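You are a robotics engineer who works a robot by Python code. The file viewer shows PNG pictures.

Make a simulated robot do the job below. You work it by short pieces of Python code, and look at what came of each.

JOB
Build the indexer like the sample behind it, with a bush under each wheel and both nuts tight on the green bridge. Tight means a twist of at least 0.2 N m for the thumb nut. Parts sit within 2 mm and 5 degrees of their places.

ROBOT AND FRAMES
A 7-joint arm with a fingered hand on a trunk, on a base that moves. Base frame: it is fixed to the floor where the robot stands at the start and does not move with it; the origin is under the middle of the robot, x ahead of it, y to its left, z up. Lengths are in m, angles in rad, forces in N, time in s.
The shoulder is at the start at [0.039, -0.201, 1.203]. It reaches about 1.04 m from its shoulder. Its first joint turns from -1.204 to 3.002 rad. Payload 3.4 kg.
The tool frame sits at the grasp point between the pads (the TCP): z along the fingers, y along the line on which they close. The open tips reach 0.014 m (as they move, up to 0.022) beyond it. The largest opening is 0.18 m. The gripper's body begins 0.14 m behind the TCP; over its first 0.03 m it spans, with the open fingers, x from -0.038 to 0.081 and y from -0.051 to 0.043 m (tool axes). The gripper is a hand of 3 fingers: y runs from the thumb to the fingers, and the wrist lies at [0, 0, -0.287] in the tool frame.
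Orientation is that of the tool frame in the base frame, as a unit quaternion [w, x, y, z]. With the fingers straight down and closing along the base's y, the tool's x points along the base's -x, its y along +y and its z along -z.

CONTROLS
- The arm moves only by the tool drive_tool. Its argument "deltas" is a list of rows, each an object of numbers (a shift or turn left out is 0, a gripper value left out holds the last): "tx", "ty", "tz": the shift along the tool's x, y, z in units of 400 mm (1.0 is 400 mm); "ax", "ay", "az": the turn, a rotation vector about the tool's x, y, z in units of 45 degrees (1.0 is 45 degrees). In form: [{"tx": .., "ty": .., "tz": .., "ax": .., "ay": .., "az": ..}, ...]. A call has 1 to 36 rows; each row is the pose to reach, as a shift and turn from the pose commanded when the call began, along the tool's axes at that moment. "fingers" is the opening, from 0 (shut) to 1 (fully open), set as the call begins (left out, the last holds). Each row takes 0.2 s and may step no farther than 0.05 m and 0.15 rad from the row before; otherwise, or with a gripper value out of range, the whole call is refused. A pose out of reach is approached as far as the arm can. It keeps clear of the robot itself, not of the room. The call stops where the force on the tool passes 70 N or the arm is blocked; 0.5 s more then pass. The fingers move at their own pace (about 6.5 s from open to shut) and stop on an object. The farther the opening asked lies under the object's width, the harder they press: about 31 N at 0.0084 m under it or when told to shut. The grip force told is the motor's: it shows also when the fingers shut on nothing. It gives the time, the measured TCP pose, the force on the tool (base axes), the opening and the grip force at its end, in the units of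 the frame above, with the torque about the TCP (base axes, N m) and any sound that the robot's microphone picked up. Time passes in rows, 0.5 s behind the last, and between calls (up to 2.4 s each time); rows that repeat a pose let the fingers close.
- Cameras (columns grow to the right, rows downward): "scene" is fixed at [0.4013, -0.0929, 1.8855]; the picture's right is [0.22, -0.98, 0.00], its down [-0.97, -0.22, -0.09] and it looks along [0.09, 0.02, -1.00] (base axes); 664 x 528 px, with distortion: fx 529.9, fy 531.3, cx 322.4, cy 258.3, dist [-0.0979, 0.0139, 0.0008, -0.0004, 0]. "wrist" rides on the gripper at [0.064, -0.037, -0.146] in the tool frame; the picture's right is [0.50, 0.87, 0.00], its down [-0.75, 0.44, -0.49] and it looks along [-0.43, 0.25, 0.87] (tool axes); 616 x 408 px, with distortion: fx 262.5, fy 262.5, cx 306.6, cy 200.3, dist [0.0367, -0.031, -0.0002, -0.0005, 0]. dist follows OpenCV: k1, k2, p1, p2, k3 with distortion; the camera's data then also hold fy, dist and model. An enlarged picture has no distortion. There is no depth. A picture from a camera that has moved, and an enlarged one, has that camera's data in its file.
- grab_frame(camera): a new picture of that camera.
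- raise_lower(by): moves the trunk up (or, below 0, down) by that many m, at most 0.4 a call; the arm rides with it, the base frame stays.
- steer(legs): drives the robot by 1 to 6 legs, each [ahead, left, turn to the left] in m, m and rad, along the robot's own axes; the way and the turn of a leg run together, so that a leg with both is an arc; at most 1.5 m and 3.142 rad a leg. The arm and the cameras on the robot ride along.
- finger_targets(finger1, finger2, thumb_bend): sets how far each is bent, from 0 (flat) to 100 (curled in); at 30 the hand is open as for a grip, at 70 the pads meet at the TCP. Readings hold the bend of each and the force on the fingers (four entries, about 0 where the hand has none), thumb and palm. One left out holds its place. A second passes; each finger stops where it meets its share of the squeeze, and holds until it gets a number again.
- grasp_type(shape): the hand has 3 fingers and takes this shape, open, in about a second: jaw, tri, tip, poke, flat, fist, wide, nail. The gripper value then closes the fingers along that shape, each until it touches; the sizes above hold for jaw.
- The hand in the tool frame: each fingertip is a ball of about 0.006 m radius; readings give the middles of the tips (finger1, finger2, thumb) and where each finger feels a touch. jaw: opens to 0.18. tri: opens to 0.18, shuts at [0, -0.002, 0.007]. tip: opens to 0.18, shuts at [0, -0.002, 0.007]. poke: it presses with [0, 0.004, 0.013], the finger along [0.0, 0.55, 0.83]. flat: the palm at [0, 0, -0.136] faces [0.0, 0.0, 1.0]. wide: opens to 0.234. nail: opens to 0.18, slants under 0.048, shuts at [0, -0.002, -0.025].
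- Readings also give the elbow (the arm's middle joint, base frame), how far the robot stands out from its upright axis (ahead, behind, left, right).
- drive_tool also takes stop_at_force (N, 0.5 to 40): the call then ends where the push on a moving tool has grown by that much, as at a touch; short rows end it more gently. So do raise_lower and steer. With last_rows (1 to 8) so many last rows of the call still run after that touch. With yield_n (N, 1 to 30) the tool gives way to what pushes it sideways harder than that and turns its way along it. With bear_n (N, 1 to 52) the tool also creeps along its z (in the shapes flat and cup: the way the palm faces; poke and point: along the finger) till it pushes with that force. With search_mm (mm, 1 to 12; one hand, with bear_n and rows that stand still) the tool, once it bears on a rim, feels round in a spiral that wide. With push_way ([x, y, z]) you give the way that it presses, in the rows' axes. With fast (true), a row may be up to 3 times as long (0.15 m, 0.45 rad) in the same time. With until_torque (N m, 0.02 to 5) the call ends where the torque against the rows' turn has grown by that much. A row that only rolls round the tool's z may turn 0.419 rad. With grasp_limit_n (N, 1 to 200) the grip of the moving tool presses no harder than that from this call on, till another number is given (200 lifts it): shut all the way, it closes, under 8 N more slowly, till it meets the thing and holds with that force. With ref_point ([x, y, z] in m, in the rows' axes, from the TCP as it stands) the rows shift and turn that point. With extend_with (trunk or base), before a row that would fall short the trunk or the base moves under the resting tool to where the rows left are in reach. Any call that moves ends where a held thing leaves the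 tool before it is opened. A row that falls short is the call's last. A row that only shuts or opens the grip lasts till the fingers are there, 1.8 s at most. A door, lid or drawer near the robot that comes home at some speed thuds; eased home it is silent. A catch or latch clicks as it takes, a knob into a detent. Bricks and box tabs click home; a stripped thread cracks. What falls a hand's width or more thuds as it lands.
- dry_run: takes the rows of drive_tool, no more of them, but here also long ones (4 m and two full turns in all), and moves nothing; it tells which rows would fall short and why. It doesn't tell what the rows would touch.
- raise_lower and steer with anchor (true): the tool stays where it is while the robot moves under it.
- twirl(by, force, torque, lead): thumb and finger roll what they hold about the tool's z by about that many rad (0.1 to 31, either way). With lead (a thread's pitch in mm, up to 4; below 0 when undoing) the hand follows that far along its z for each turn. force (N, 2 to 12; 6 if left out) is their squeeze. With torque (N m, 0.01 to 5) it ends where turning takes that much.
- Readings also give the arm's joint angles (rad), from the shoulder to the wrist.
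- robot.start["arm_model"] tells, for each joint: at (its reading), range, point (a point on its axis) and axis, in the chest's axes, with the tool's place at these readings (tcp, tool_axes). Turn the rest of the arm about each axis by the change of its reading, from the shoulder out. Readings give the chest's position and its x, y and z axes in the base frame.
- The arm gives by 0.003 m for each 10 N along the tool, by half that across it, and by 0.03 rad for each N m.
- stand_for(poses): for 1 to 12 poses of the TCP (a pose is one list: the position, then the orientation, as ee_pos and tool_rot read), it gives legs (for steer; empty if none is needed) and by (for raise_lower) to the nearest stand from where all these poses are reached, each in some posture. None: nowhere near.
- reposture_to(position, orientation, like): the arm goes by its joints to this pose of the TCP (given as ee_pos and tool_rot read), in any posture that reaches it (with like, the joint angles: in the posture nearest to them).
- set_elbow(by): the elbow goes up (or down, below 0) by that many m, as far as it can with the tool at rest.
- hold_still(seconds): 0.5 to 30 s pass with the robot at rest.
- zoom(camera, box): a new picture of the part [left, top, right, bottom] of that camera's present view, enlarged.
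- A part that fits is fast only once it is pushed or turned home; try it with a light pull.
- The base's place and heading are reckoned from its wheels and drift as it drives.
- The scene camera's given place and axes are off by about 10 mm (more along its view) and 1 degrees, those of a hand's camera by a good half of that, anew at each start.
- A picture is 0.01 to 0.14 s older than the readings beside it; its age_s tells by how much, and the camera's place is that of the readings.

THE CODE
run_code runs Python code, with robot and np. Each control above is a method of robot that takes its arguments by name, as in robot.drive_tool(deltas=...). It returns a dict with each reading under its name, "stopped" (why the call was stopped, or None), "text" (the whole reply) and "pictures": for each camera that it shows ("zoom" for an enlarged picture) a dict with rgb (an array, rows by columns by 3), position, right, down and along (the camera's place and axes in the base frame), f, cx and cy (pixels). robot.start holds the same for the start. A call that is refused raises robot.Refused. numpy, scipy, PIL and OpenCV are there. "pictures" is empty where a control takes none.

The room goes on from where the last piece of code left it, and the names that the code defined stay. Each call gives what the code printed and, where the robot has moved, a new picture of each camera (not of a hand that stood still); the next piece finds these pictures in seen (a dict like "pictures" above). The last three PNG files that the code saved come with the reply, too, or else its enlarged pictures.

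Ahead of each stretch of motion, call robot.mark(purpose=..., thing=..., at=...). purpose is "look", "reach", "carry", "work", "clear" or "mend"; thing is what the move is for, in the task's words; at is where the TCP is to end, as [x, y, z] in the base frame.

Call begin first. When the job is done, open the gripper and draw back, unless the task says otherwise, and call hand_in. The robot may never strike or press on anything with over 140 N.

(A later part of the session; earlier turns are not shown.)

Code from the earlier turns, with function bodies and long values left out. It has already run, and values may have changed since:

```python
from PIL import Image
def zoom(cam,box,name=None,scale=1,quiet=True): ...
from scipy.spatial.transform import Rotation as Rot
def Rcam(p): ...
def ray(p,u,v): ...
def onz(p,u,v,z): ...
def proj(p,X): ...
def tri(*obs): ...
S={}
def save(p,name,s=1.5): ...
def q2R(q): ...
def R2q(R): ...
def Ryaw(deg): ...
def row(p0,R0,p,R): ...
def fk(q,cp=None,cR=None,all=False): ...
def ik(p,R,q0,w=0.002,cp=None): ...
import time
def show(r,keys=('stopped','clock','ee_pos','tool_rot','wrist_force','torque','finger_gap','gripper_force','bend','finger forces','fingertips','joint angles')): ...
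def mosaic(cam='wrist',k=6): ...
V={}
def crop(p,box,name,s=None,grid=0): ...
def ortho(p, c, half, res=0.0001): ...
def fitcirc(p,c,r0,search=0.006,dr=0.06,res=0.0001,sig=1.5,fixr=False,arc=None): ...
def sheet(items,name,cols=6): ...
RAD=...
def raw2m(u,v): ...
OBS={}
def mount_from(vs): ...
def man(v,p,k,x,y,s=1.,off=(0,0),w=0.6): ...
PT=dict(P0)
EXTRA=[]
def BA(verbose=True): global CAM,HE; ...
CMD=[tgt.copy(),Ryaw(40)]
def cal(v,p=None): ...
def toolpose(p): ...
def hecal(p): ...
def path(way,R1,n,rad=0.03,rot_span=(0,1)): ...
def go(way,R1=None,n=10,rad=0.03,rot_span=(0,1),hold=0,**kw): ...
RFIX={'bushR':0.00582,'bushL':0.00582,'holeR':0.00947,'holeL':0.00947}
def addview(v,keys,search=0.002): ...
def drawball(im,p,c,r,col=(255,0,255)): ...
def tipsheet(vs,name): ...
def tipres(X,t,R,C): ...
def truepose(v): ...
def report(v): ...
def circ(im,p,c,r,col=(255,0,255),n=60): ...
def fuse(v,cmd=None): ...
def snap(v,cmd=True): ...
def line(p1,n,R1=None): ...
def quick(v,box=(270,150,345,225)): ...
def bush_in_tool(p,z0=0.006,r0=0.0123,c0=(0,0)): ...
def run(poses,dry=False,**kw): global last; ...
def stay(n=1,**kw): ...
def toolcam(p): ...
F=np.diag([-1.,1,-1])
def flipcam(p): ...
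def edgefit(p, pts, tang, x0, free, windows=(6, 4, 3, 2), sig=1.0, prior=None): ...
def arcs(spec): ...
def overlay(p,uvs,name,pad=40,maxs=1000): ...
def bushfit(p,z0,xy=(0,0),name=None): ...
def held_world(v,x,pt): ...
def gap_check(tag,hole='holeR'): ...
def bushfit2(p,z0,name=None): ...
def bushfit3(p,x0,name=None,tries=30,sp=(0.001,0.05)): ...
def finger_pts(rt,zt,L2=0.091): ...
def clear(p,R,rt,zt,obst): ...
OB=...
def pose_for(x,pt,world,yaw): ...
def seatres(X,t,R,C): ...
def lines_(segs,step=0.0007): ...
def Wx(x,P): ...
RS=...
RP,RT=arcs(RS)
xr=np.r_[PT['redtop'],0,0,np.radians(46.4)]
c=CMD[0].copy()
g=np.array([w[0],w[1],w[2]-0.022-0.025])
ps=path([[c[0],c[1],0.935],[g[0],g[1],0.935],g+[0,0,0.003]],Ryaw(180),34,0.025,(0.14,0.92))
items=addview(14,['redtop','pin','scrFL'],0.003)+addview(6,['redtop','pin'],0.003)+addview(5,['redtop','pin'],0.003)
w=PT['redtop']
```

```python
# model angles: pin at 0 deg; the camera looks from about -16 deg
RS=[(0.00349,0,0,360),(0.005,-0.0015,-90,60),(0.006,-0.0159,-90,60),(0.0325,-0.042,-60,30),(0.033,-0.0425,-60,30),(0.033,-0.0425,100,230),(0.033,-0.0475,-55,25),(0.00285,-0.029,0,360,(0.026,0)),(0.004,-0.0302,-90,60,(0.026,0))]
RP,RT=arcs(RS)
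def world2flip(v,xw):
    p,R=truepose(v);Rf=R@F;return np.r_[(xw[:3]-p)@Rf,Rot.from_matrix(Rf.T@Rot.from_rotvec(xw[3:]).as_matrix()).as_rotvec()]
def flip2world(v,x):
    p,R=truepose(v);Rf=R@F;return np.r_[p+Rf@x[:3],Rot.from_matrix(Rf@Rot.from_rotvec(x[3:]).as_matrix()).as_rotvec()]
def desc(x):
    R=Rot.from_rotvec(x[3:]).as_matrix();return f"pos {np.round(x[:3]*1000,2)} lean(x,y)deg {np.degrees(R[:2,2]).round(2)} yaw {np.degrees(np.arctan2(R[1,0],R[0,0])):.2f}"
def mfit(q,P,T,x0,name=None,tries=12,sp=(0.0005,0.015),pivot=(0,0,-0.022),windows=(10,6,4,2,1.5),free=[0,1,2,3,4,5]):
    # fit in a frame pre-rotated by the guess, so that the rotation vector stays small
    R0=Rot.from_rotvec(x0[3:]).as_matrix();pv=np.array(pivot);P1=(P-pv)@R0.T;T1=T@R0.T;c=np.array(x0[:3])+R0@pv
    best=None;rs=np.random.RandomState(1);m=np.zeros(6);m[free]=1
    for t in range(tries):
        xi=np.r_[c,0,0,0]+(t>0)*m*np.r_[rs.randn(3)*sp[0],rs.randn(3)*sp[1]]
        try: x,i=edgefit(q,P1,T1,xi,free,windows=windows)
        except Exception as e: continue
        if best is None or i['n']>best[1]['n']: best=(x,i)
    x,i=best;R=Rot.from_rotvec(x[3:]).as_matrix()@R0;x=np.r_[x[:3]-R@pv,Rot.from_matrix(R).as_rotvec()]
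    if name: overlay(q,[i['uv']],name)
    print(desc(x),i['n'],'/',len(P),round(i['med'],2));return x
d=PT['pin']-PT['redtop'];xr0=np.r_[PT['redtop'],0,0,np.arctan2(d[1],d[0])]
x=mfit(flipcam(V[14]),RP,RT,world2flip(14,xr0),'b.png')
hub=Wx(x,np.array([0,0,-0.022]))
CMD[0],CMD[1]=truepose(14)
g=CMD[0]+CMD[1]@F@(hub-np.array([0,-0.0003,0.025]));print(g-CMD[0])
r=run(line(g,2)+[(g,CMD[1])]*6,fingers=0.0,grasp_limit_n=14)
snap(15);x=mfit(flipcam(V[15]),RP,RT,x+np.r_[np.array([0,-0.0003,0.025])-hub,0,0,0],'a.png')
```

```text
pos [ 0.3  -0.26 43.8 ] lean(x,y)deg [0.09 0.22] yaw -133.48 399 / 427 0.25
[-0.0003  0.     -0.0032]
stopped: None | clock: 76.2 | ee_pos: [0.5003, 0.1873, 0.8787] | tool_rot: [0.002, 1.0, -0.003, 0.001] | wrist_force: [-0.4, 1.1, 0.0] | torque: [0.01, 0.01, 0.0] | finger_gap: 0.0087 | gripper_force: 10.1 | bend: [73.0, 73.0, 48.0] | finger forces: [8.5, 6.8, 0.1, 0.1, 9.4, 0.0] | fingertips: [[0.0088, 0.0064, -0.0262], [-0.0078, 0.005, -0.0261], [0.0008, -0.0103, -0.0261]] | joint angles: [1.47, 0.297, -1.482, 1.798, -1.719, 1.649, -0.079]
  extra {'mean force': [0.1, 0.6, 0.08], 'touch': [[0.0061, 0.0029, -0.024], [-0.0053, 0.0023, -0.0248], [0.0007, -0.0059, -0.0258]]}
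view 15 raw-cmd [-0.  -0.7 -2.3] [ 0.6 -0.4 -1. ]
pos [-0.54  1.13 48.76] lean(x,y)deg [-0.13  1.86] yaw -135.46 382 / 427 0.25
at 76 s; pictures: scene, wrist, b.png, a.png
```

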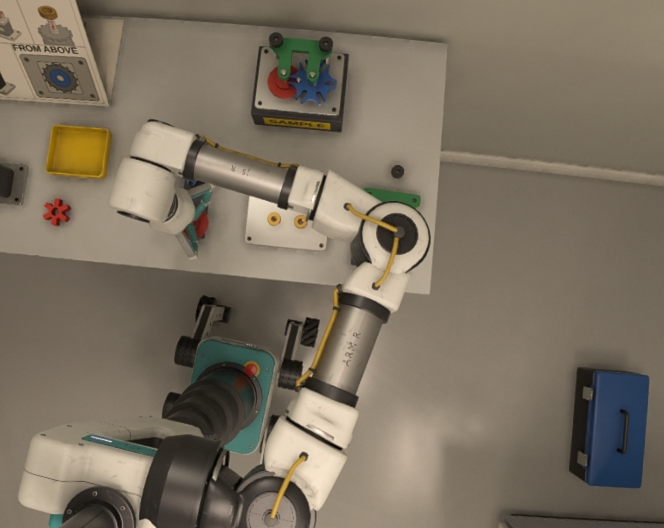

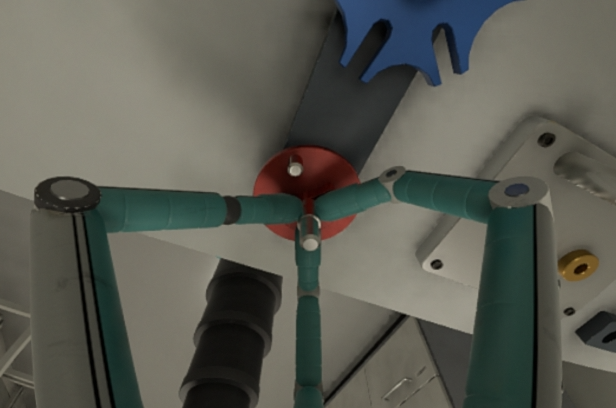

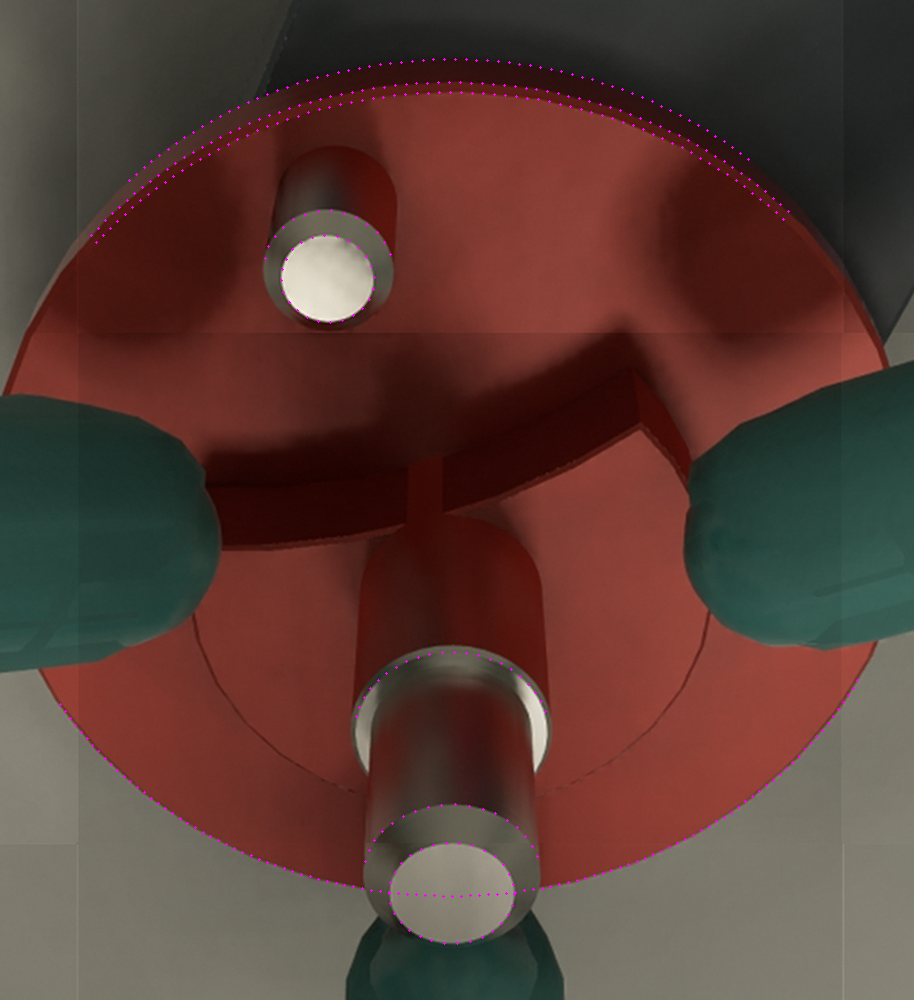

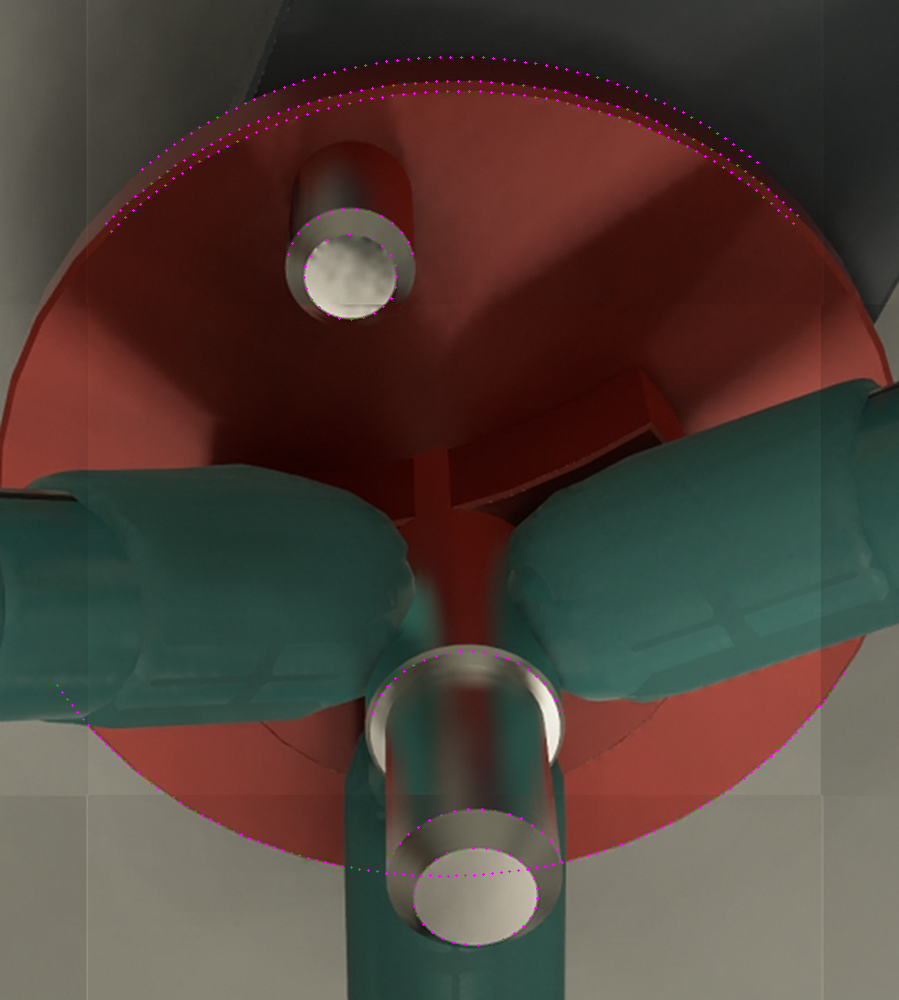

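```python
robot.mark(purpose='carry',thing='red wheel',at=[PT['holeL'][0],PT['holeL'][1],0.880])
r=go([CMD[0]+[0,0,0.026]],n=7)
snap(16);x=mfit(flipcam(V[16]),RP,RT,x,'a.png',tries=25,sp=(0.0007,0.04))
```

```text
stopped: None | clock: 78.0 | ee_pos: [0.4996, 0.1875, 0.9074] | tool_rot: [0.001, 1.0, -0.002, 0.001] | wrist_force: [0.4, 0.3, -0.7] | torque: [-0.04, 0.02, 0.01] | finger_gap: 0.0085 | gripper_force: 14.3 | bend: [73.0, 74.0, 48.0] | finger forces: [12.4, 9.7, 0.0, 0.0, 12.5, 0.1] | fingertips: [[0.01, 0.0056, -0.0251], [-0.0078, 0.005, -0.0261], [0.0004, -0.0098, -0.0267]] | joint angles: [1.504, 0.291, -1.452, 1.803, -1.677, 1.682, -0.07]
  extra {'touch': [[0.0076, 0.0028, -0.0221], [-0.0043, 0.0026, -0.0239], [0.0006, -0.0057, -0.0263]]}
view 16 raw-cmd [ 0.1 -0.9  1.1] [-0.1 -0.2  1.7]
pos [-1.14  1.88 48.79] lean(x,y)deg [-0.76  3.44] yaw -134.30 382 / 427 0.25
at 78 s; pictures: scene, wrist, a.png
```

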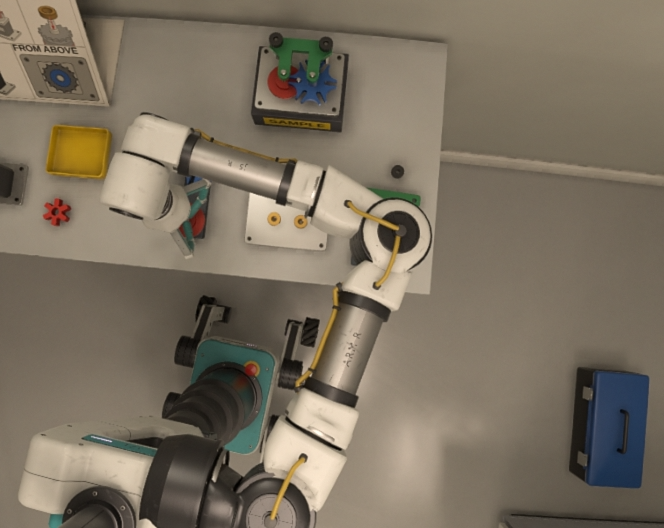

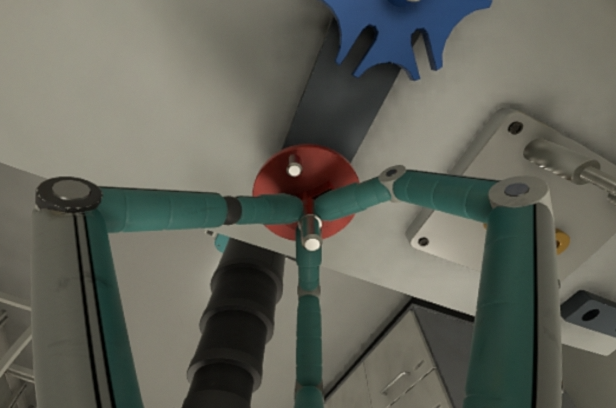

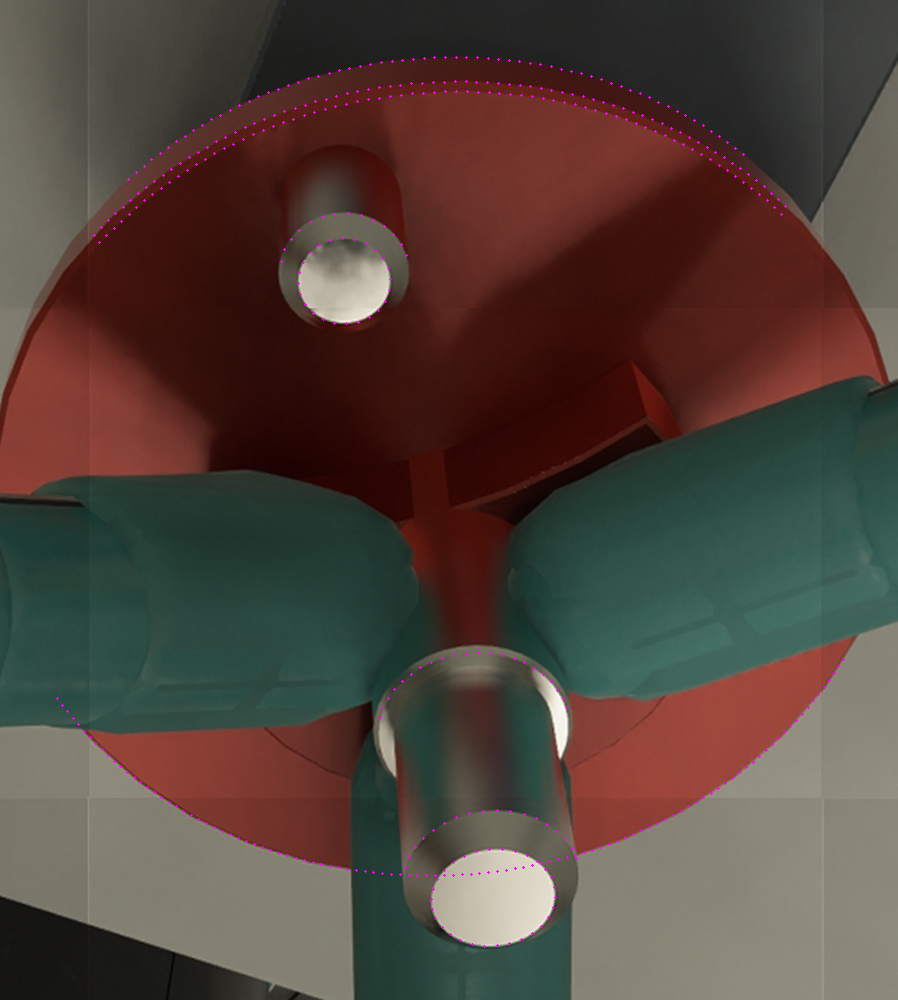

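```python
d=PT['holeR']-PT['holeL'];LINE=np.degrees(np.arctan2(d[1],d[0]));d=PT['postR']-PT['postL'];print(LINE,np.degrees(np.arctan2(d[1],d[0])))
p,R=pose_for(x,[0,0,-0.0475],PT['seatL']+[0,0,0.026],LINE);c=CMD[0].copy()
ps=path([(c+p)/2+[-0.005,0,0.015],p],R,26,0.08)
print(p,run(ps,dry=True),min(min(clear(a,b,0.01,-0.026,OB).values()) for a,b in ps),clear(p-[0,0,0.026],R,0.022,-0.025,OB))
assert min(min(clear(a,b,0.01,-0.026,OB).values()) for a,b in ps)>8
r=run(ps)
snap(17);x=mfit(flipcam(V[17]),RP,RT,x,'a.png',tries=20,sp=(0.0007,0.03))
PT['seatR']=PT['holeR']+[0,0,0.008];RFIX['seatR']=0.00585
items=addview(17,['seatR','scrBR','nut1'],0.003);sheet(items,'b.png')
```

```text
-83.84242992880327 -83.88394772585902
[0.5397 0.034  0.906 ] every row is in reach
fingertips at the last pose, as now bent (base frame): [[0.531, 0.03, 0.931], [0.543, 0.043, 0.932], [0.549, 0.028, 0.931]] 22 {'studL': 34, 'studR': 12, 'postL': 30, 'postR': 23}
stopped: None | clock: 83.5 | ee_pos: [0.5386, 0.0364, 0.9053] | tool_rot: [-0.02, -0.428, 0.903, 0.025] | wrist_force: [0.5, 0.0, -0.7] | torque: [0.0, -0.03, 0.02] | finger_gap: 0.0087 | gripper_force: 14.4 | bend: [73.0, 74.0, 48.0] | finger forces: [13.6, 9.1, 0.0, 0.0, 13.6, 0.1] | fingertips: [[0.0102, 0.0052, -0.0259], [-0.0078, 0.005, -0.0261], [-0.0004, -0.0102, -0.0239]] | joint angles: [1.433, 0.689, -1.353, 1.864, -1.634, 1.7, 1.838]
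  extra {'touch': [[0.0069, 0.0034, -0.0225], [-0.004, 0.0019, -0.0246], [0.0009, -0.0059, -0.0255]]}
view 17 raw-cmd [-0.3  1.8 -0.8] [-1.1  2.4 -0.7]
pos [-0.97  0.94 48.72] lean(x,y)deg [-0.32  2.28] yaw -132.81 353 / 427 0.26
seatR [-0.87  0.31  0.  ] 11.7
scrBR [-0.62 -0.11  0.  ] 8.38
nut1 [2.95 4.66 0.  ] 7.33
at 83 s; pictures: scene, wrist, a.png, b.png
```

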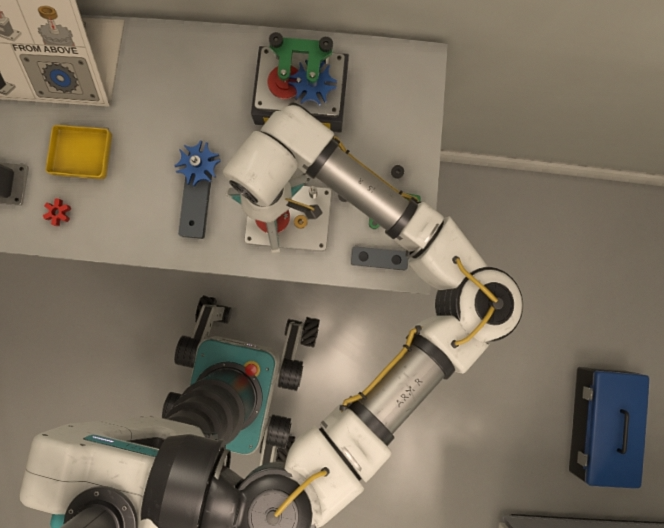

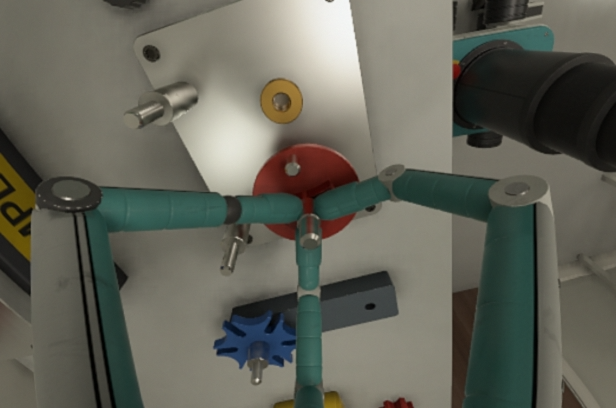

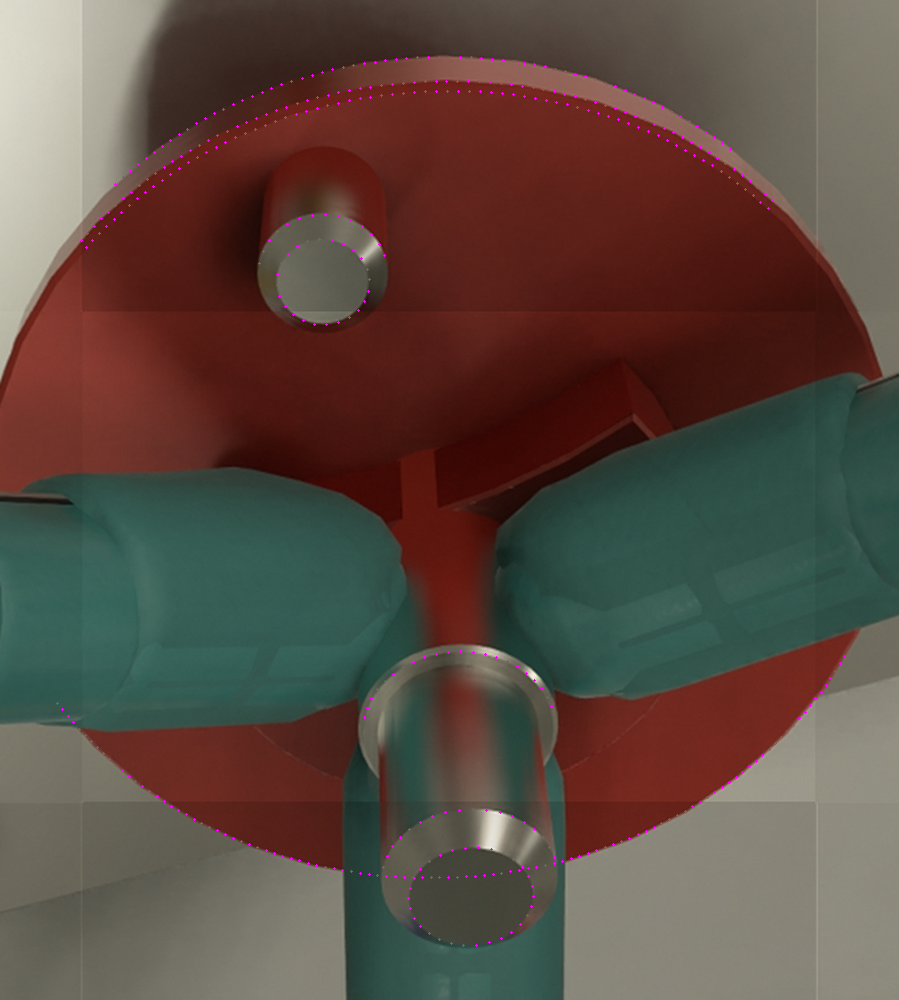

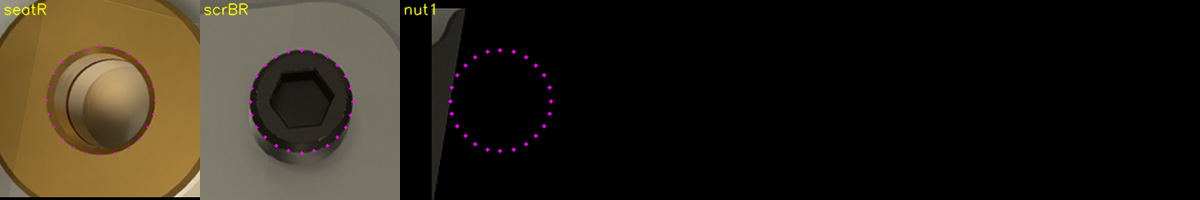

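```python
OBS.pop((17,'nut1'));RAD.update(postL=0.003,postR=0.003)
items=addview(17,['postR','postL','bluetop'],0.002)+addview(6,['postL'],0.002);sheet(items,'b.png')
def seatres(X,t,R,C): return list((X['seatL']-X['holeL']-[0,0,0.008])/0.0003)+list((X['seatR']-X['holeR']-[0,0,0.008])/0.0003)
EXTRA[:]=[tipres,seatres]
t=time.time();BA(False);report(17);print(time.time()-t)
xw=flip2world(17,x);print(desc(xw));print('tip - seat',Wx(xw,np.array([0,0,-0.0635]))-PT['seatL'],PT['seatR']-PT['holeR'])
save(zoom('scene',[235,170,345,258]),'a.png')
```

```text
postR [-0.33  0.01  0.  ] 5.99
postL [-0.2   0.78  0.  ] 5.99
bluetop [0.82 1.71 0.  ] 6.8
postL [-0.19 -0.59  0.  ] 5.93
handeye [ 0.0045 -0.001  -0.0011  0.0051  0.003   0.0101] sd [0.0003 0.0003 0.0005 0.001  0.001  0.0013] rms 0.3307206479033528
outliers []
true [0.5397 0.0351 0.9052] cmd [0.5397 0.034  0.906 ] diff mm [ 0.02  1.09 -0.82] rot deg [-0.05  0.04  0.34]
3.2138705253601074
pos [541.08  33.61 953.89] lean(x,y)deg [ 1.22 -0.35] yaw -82.05
tip - seat [-0.0004  0.0011  0.0089] [-0.0002  0.0001  0.008 ]
at 83 s; pictures: b.png, a.png
```

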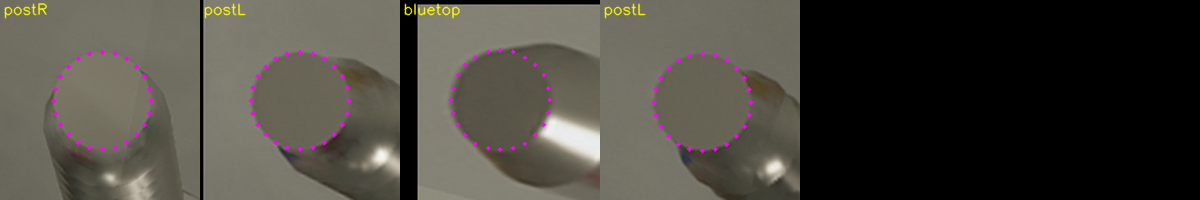

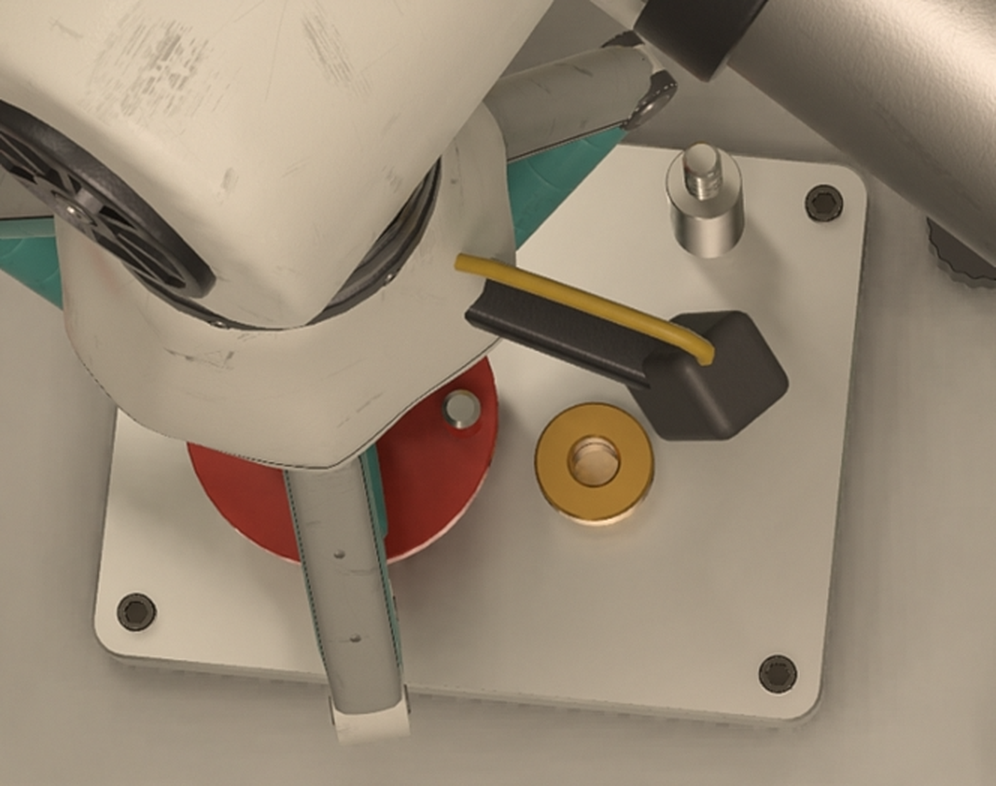

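```python
CMD[0],CMD[1]=truepose(17)
p,R=pose_for(x,[0,0,-0.0475],PT['seatL'],LINE)
ps=line(p+[0,0,0.021],3,R)+[(p+[0,0,z],R) for z in (0.0195,0.018,0.0168,0.0156,0.0144,0.0132,0.0118,0.010,0.008,0.006,0.0042,0.0027,0.0015,0.0006,-0.0002,-0.001,-0.0018,-0.0026)]
robot.mark(purpose='carry',thing='red wheel',at=list(p))
r=run(ps,stop_at_force=4)
snap(18,False);x=mfit(flipcam(V[18]),RP,RT,x,'a.png',tries=20,sp=(0.0007,0.03))
items=addview(18,['seatR','scrBR','postR','postL'],0.003);sheet(items,'b.png')
BA(False);report(18);xw=flip2world(18,x);print(desc(xw));print('disc bottom - seat',Wx(xw,np.array([0,0,-0.0475]))-PT['seatL'])
```

```text
stopped: None | clock: 87.9 | ee_pos: [0.5393, 0.0345, 0.8804] | tool_rot: [-0.012, -0.413, 0.911, 0.016] | wrist_force: [0.0, 1.3, 1.2] | torque: [-0.04, 0.0, -0.01] | finger_gap: 0.0087 | gripper_force: 14.4 | bend: [73.0, 74.0, 48.0] | finger forces: [13.4, 9.8, 0.0, 0.0, 13.7, 0.1] | fingertips: [[0.0102, 0.0052, -0.0259], [-0.0078, 0.005, -0.0261], [-0.0004, -0.0102, -0.0239]] | joint angles: [1.4, 0.695, -1.374, 1.88, -1.693, 1.667, 1.88]
  extra {'touch': [[0.0061, 0.0032, -0.0236], [-0.0037, 0.0019, -0.0228], [0.0013, -0.0064, -0.025]]}
view 18 raw-cmd [-0.5  0.   1.7] [-0.5  0.4  2.7]
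pos [-0.87  0.66 48.82] lean(x,y)deg [-0.57  1.94] yaw -133.18 377 / 427 0.26
seatR [-0.29  0.49  0.  ] 11.7
scrBR [-0.37  0.61  0.  ] 8.35
postR [-0.25  0.52  0.  ] 5.97
postL [-0.24  0.5   0.  ] 5.92
handeye [ 0.0045 -0.001  -0.0011  0.0051  0.003   0.0099] sd [0.0003 0.0003 0.0005 0.001  0.001  0.0013] rms 0.3294772890991578
outliers []
true [0.5396 0.0338 0.8799] cmd [0.5398 0.0341 0.8777] diff mm [-0.26 -0.28  2.25] rot deg [-0.16  0.04 -0.29]
pos [540.17  32.65 928.74] lean(x,y)deg [ 0.13 -0.24] yaw -84.51
disc bottom - seat [-0.     -0.0001 -0.0003]
at 88 s; pictures: scene, wrist, a.png, b.png
```

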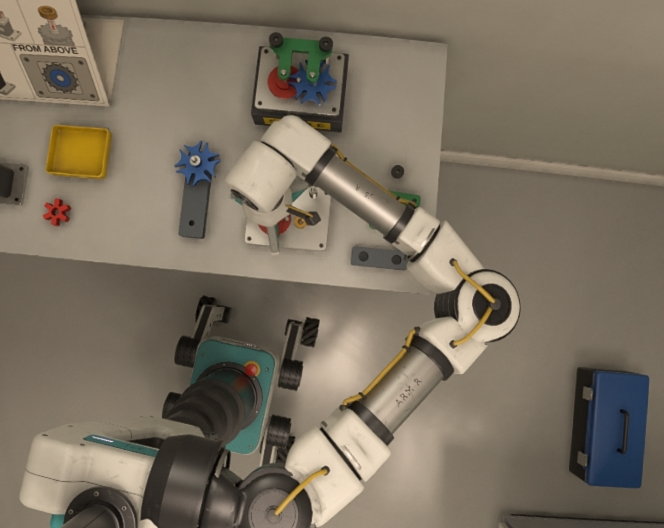

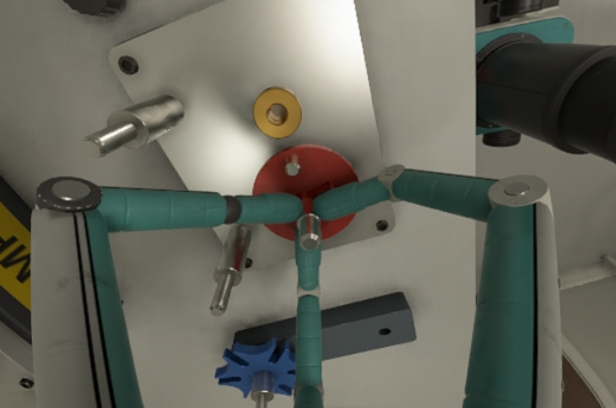

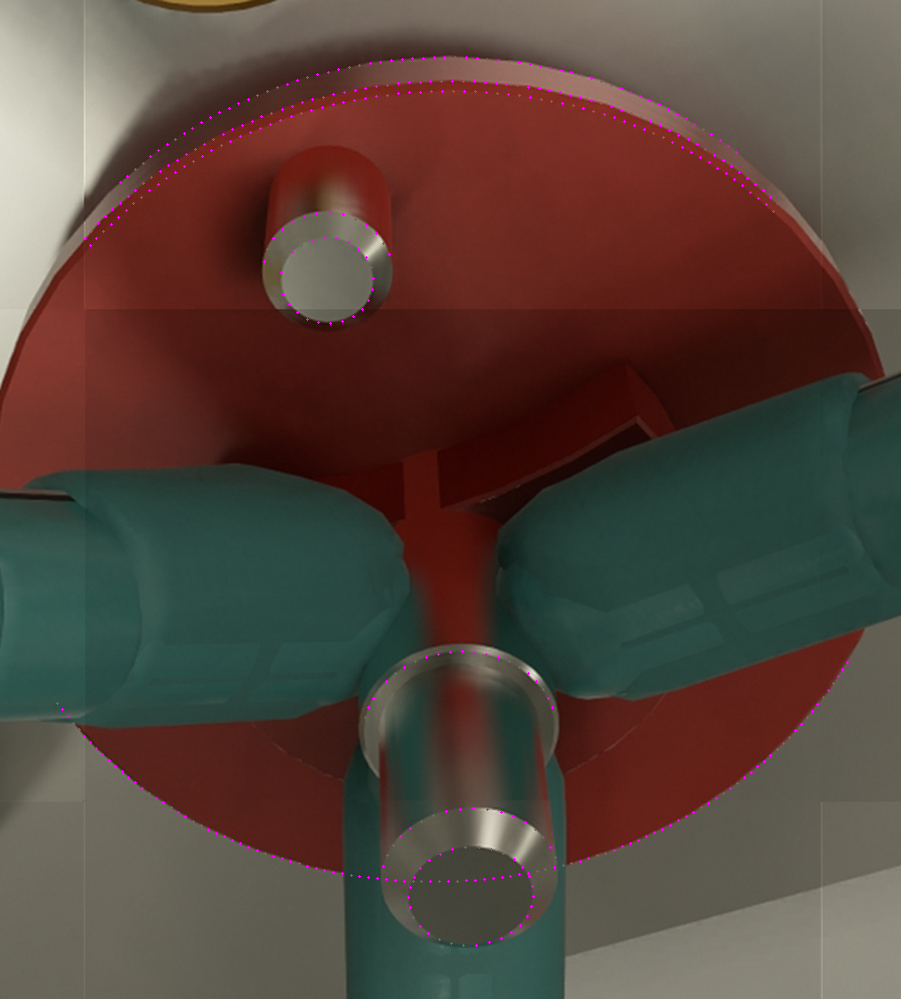

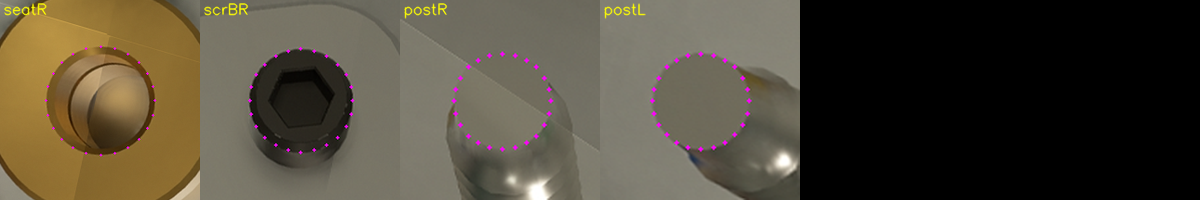

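```python
def bluemodel(hw=0.0045,zt=-0.0335,rt=0.045,camang=None):
    segs=[]
    for k in range(6):
        R=Rot.from_euler('z',60*k,degrees=True).as_matrix()
        for s in(1,-1):
            segs.append((R@[0.027,s*hw,zt],R@[rt-0.001,s*hw,zt]));segs.append((R@[rt,s*(hw+0.0006),zt],R@[rt,s*(hw+0.0028),zt]))
    P,T=lines_(segs);P2,T2=arcs([(0.00349,0,0,360),(0.01,-0.016,0,360)])
    return np.vstack([P,P2]),np.vstack([T,T2])
GP,GT=bluemodel();xb0=np.r_[PT['bluetop'],0,0,np.radians(-2.5)]
overlay(S['blue'],[proj(cal('S',S['blue']),Wx(xb0,GP))],'a.png');overlay(V[17],[proj(cal(17),Wx(xb0,GP))],'b.png')
Image.fromarray(ortho(cal('S',S['blue']),PT['bluetop']-[0,0,0.0335],0.05)).save('c.png');print(PT['bluetop'])
```

```text
[0.6153 0.2011 0.9266]
at 88 s; pictures: a.png, b.png, c.png
```

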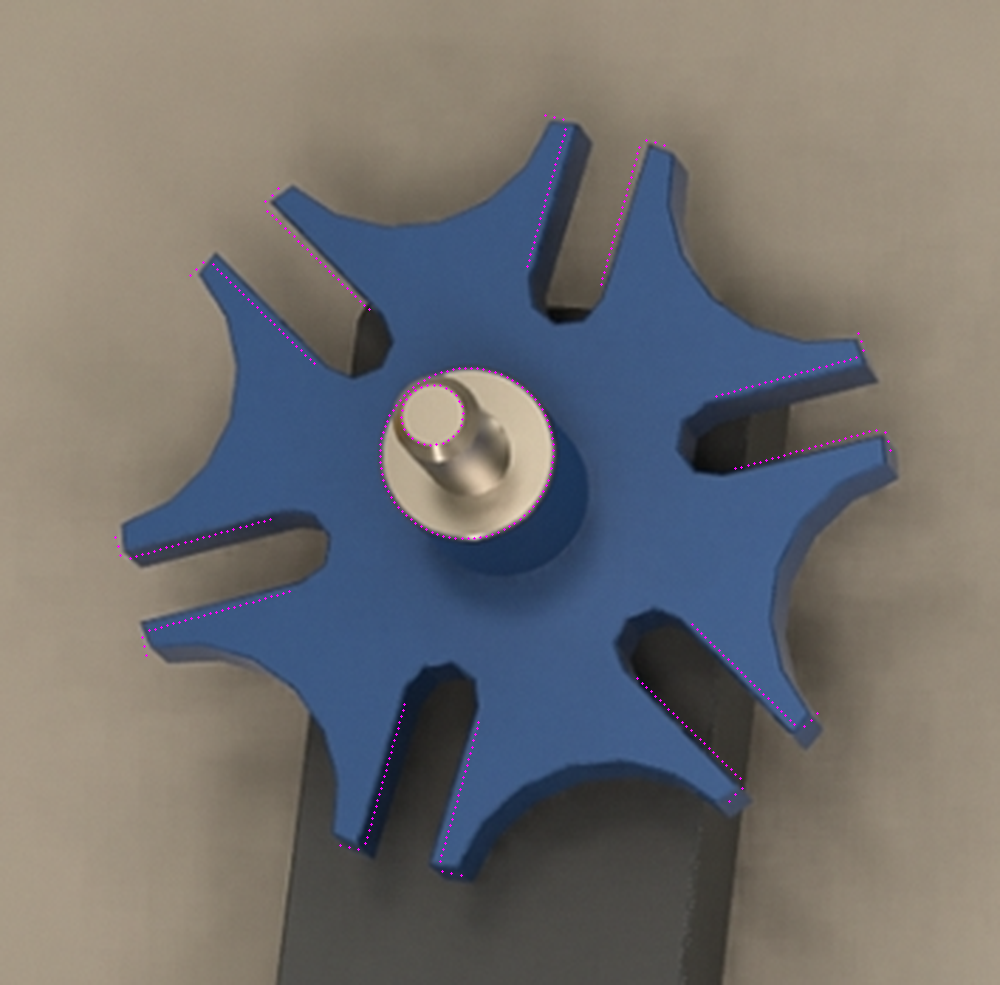

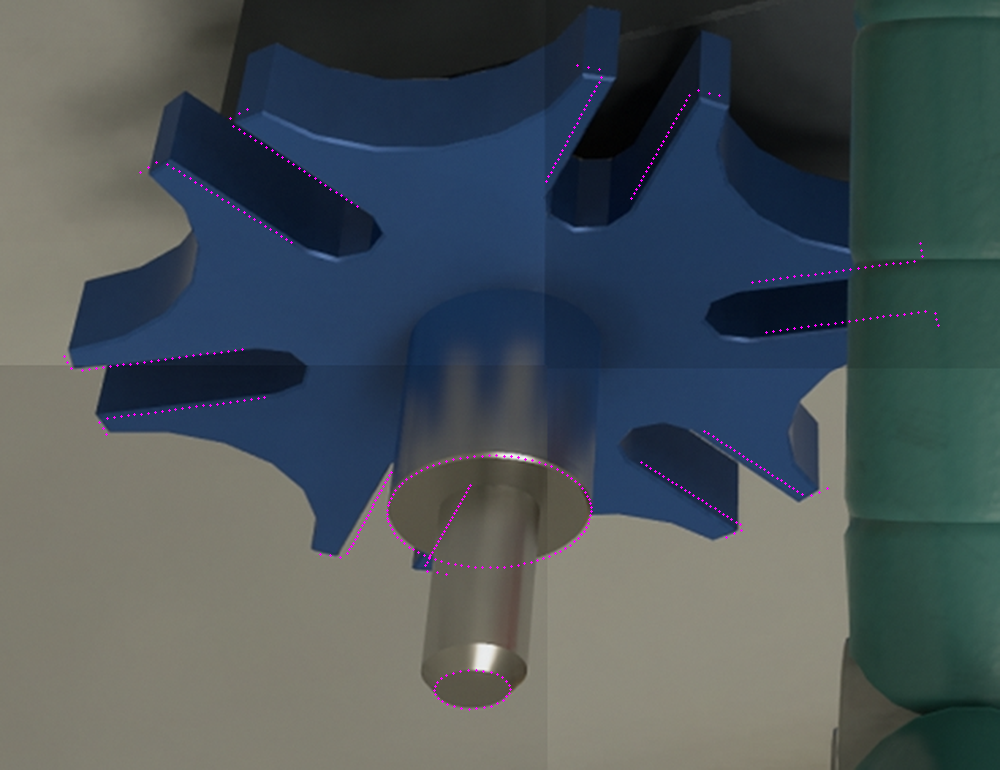

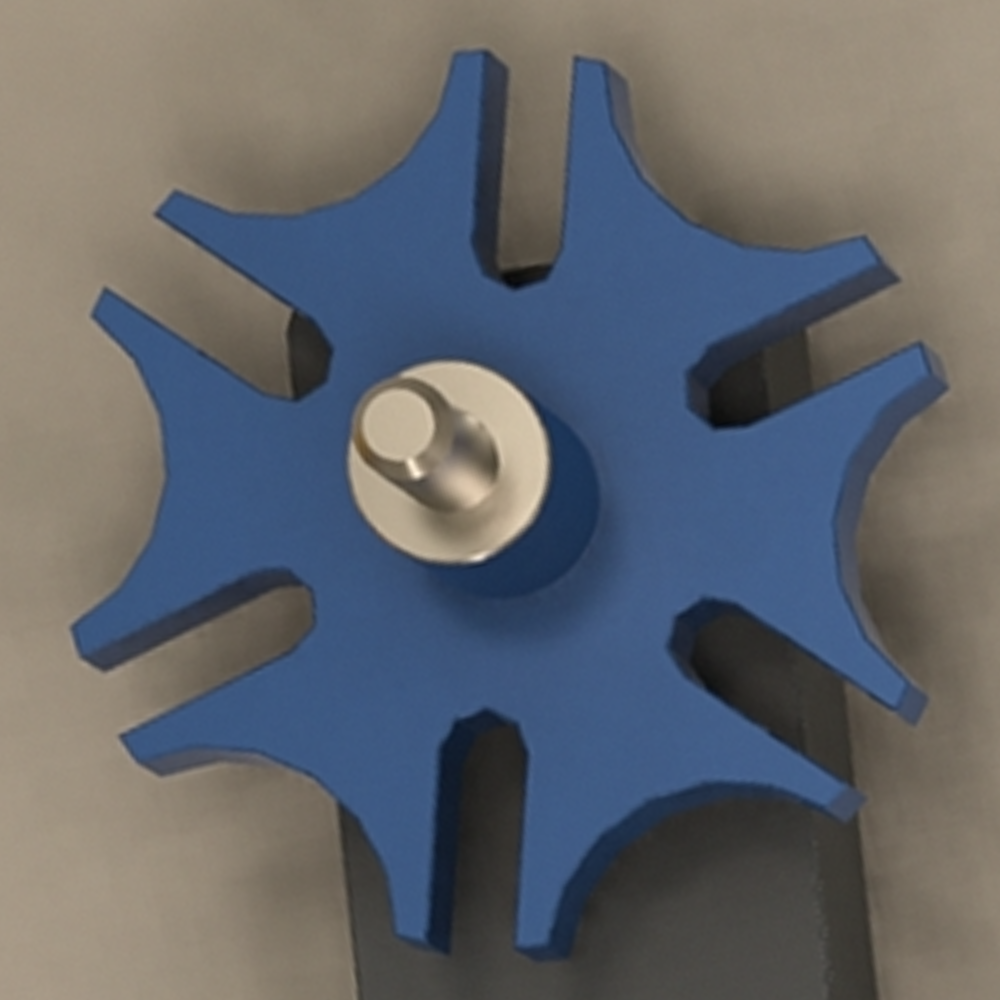

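```python
OB.update(redshaft=(PT['seatL']+[0,0,0.0475],0.006))
print('card corner',onz(cal('S',robot.start['pictures']['scene']),110,107,0.859))
CMD[0][:2]=truepose(18)[0][:2]
c=CMD[0].copy();w=PT['bluetop'];g=np.array([w[0],w[1],w[2]-0.022-0.025])
ps=path([[c[0],c[1],0.937],[g[0],g[1],0.937],g+[0,0,0.003]],Ryaw(30),20,0.022,(0.2,0.85))
print(run(ps,dry=True),[min(clear(a,b,0.024,-0.025,OB).values()) for a,b in ps])
robot.mark(purpose='clear',thing='red wheel',at=[c[0],c[1],0.93])
stay(1,fingers=0.19)
robot.mark(purpose='reach',thing='blue wheel',at=list(g))
r=run(ps)
snap(19);GP,GT=bluemodel(0.0045,-0.033,0.0445)
pt_,Rt_=toolpose(V[19]);CAM[19]=(pt_+Rt_@HE[0],Rt_@HE[1])
x=mfit(flipcam(V[19]),GP,GT,world2flip(19,np.r_[PT['bluetop'],0,0,np.radians(-3.7)]),'a.png',tries=20,sp=(0.0008,0.01))
```

```text
card corner [0.7023 0.417  0.859 ]
every row is in reach
fingertips at the last pose, as now bent (base frame): [[0.605, 0.2, 0.909], [0.621, 0.209, 0.909], [0.622, 0.192, 0.908]] [9, 9, 9, 9, 15, 25, 26, 19, 22, 34, 50, 67, 83, 98, 105, 100, 95, 91, 90, 89]
stopped: None | clock: 89.5 | ee_pos: [0.5393, 0.034, 0.8787] | tool_rot: [-0.012, -0.413, 0.911, 0.017] | wrist_force: [-0.1, -0.5, -0.1] | torque: [0.05, -0.03, 0.03] | finger_gap: 0.0343 | gripper_force: 0.1 | bend: [68.0, 68.0, 48.0] | finger forces: [0.1, 0.0, 0.0, 0.0, 0.0, 0.1] | fingertips: [[0.0197, 0.0116, -0.0244], [-0.0204, 0.0121, -0.0244], [-0.0002, -0.0237, -0.0254]] | joint angles: [1.398, 0.695, -1.374, 1.88, -1.693, 1.665, 1.88]
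  extra {'mean force': [0.19, 0.29, 1.1]}
stopped: None | clock: 93.9 | ee_pos: [0.6163, 0.2015, 0.8833] | tool_rot: [0.0, -0.257, 0.966, 0.003] | wrist_force: [-1.1, -0.4, 0.8] | torque: [0.01, 0.02, 0.02] | finger_gap: 0.0338 | gripper_force: 0.0 | bend: [68.0, 68.0, 48.0] | finger forces: [0.1, 0.0, 0.1, 0.0, 0.0, 0.0] | fingertips: [[0.0197, 0.0116, -0.0244], [-0.0204, 0.0121, -0.0244], [-0.0002, -0.0237, -0.0254]] | joint angles: [1.466, 0.22, -1.417, 1.407, -1.751, 1.656, 2.213]
view 19 raw-cmd [1.2 1.6 1.1] [1.  0.4 0.7]
pos [-1.54  0.57 43.81] lean(x,y)deg [0.07 0.19] yaw -33.32 233 / 432 0.3
at 94 s; pictures: scene, wrist, a.png
```

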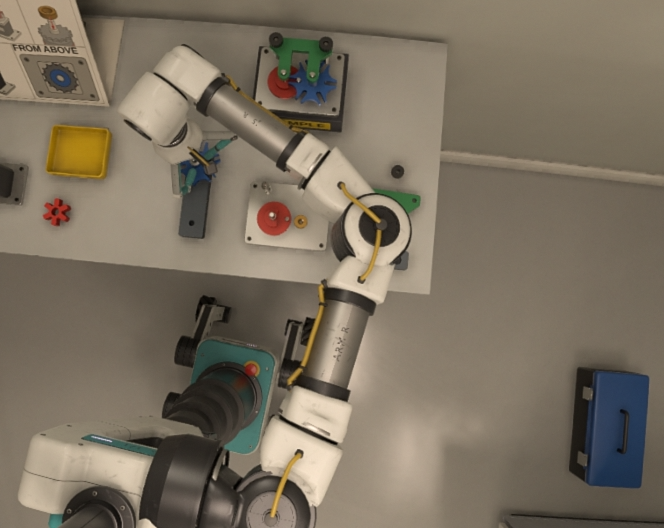

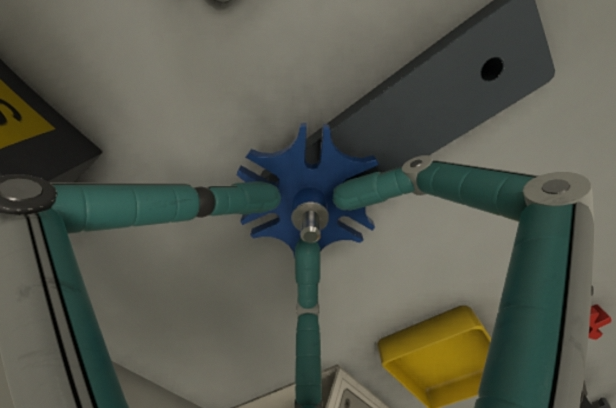

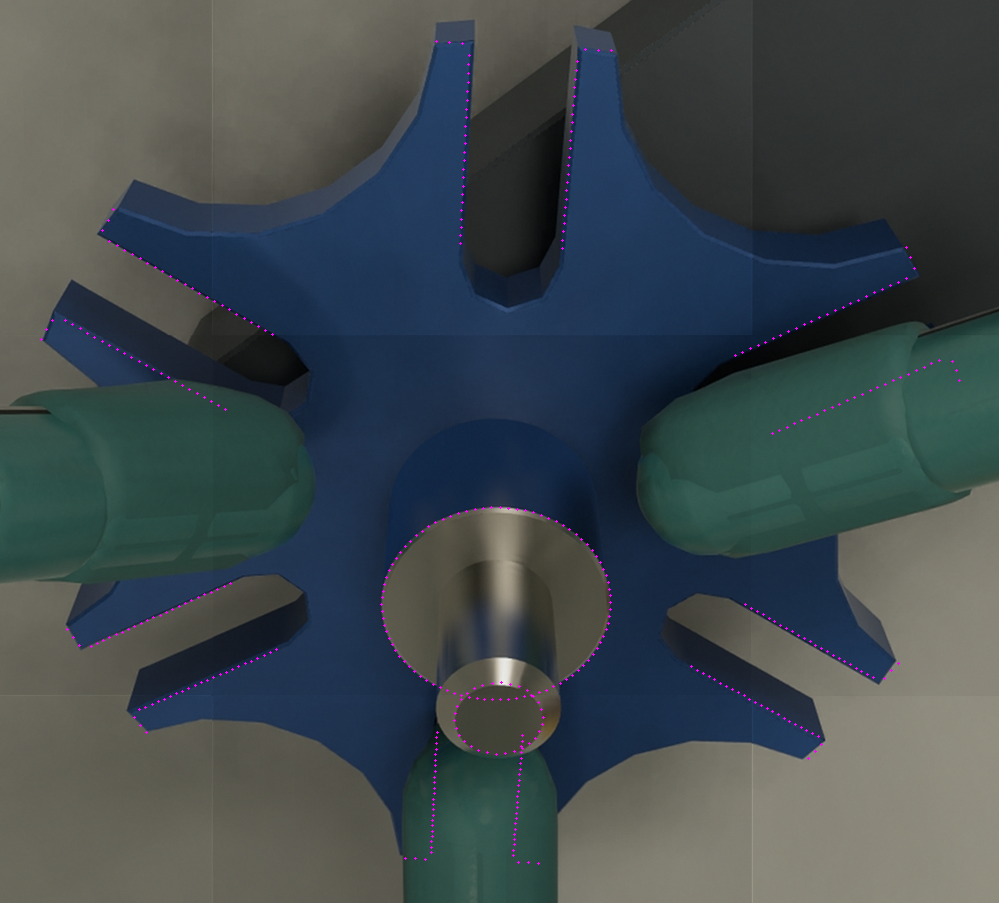

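```python
zs=cal('S',zoom('scene',[235,170,345,258]))
SP,ST=arcs([(0.00349,0,0,360),(0.005,-0.0015,0,360),(0.033,-0.0425,60,240),(0.00285,-0.029,0,360,(0.026,0)),(0.004,-0.0302,0,360,(0.026,0))])
xred=mfit(zs,SP,ST,flip2world(18,np.array([-0.00087,0.00066,0.04882,0,0,0]))*[1,1,1,0,0,0]+[0,0,0,0,0,np.radians(LINE)],'b.png',free=[0,1,3,4,5],sp=(0.0003,0.02));print('LINE',LINE,PT['seatL'])
hub=Wx(x,np.array([0,0,-0.022]))
CMD[0],CMD[1]=truepose(19)
dl=hub-np.array([0,-0.0003,0.0245]);g=CMD[0]+CMD[1]@F@dl;print(g-CMD[0])
r=run(line(g,2)+[(g,CMD[1])]*6,fingers=0.0,grasp_limit_n=14)
assert 0.015<r['finger_gap']<0.022
robot.mark(purpose='carry',thing='blue wheel',at=[PT['holeR'][0],PT['holeR'][1],0.880])
r=go([CMD[0]+[0,0,0.028]],n=7)
snap(20);x=mfit(flipcam(V[20]),GP,GT,x-np.r_[dl,0,0,0],'a.png',tries=30,sp=(0.0008,0.03))
```

```text
pos [540.06  32.88 928.74] lean(x,y)deg [0.02 0.25] yaw -84.59 271 / 283 0.03
LINE -83.84242992880327 [0.5401 0.033  0.8815]
[-0.0018 -0.0001 -0.0027]
stopped: None | clock: 95.6 | ee_pos: [0.6145, 0.2007, 0.8803] | tool_rot: [0.0, -0.257, 0.966, 0.003] | wrist_force: [1.0, 0.5, 0.7] | torque: [0.02, -0.02, 0.01] | finger_gap: 0.016 | gripper_force: 10.0 | bend: [72.0, 72.0, 48.0] | finger forces: [8.7, 8.0, 0.0, 0.1, 8.4, 0.0] | fingertips: [[0.0116, 0.0068, -0.0252], [-0.0118, 0.0073, -0.026], [-0.0004, -0.0129, -0.0258]] | joint angles: [1.463, 0.223, -1.419, 1.414, -1.754, 1.653, 2.217]
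  extra {'mean force': [-0.02, -0.14, 0.21], 'touch': [[0.0087, 0.005, -0.0243], [-0.0088, 0.0053, -0.0241], [-0.0001, -0.0085, -0.0263]]}
stopped: None | clock: 97.5 | ee_pos: [0.6148, 0.201, 0.9081] | tool_rot: [0.0, -0.257, 0.966, 0.003] | wrist_force: [-0.4, 0.5, -1.4] | torque: [0.01, -0.01, 0.02] | finger_gap: 0.0159 | gripper_force: 14.2 | bend: [72.0, 72.0, 48.0] | finger forces: [12.2, 11.0, 0.0, 0.0, 11.5, 0.0] | fingertips: [[0.0116, 0.0068, -0.0252], [-0.012, 0.0076, -0.0252], [-0.0004, -0.0129, -0.0258]] | joint angles: [1.497, 0.222, -1.396, 1.421, -1.724, 1.689, 2.225]
  extra {'touch': [[0.0095, 0.0055, -0.0246], [-0.0093, 0.0048, -0.0244], [0.0002, -0.0085, -0.0262]]}
view 20 raw-cmd [ 0.2  0.7 -0.6] [ 0.6 -0.6 -0.4]
pos [ 0.01  1.54 47.58] lean(x,y)deg [-0.82  2.54] yaw -33.80 225 / 432 0.3
at 98 s; pictures: scene, wrist, b.png, a.png
```

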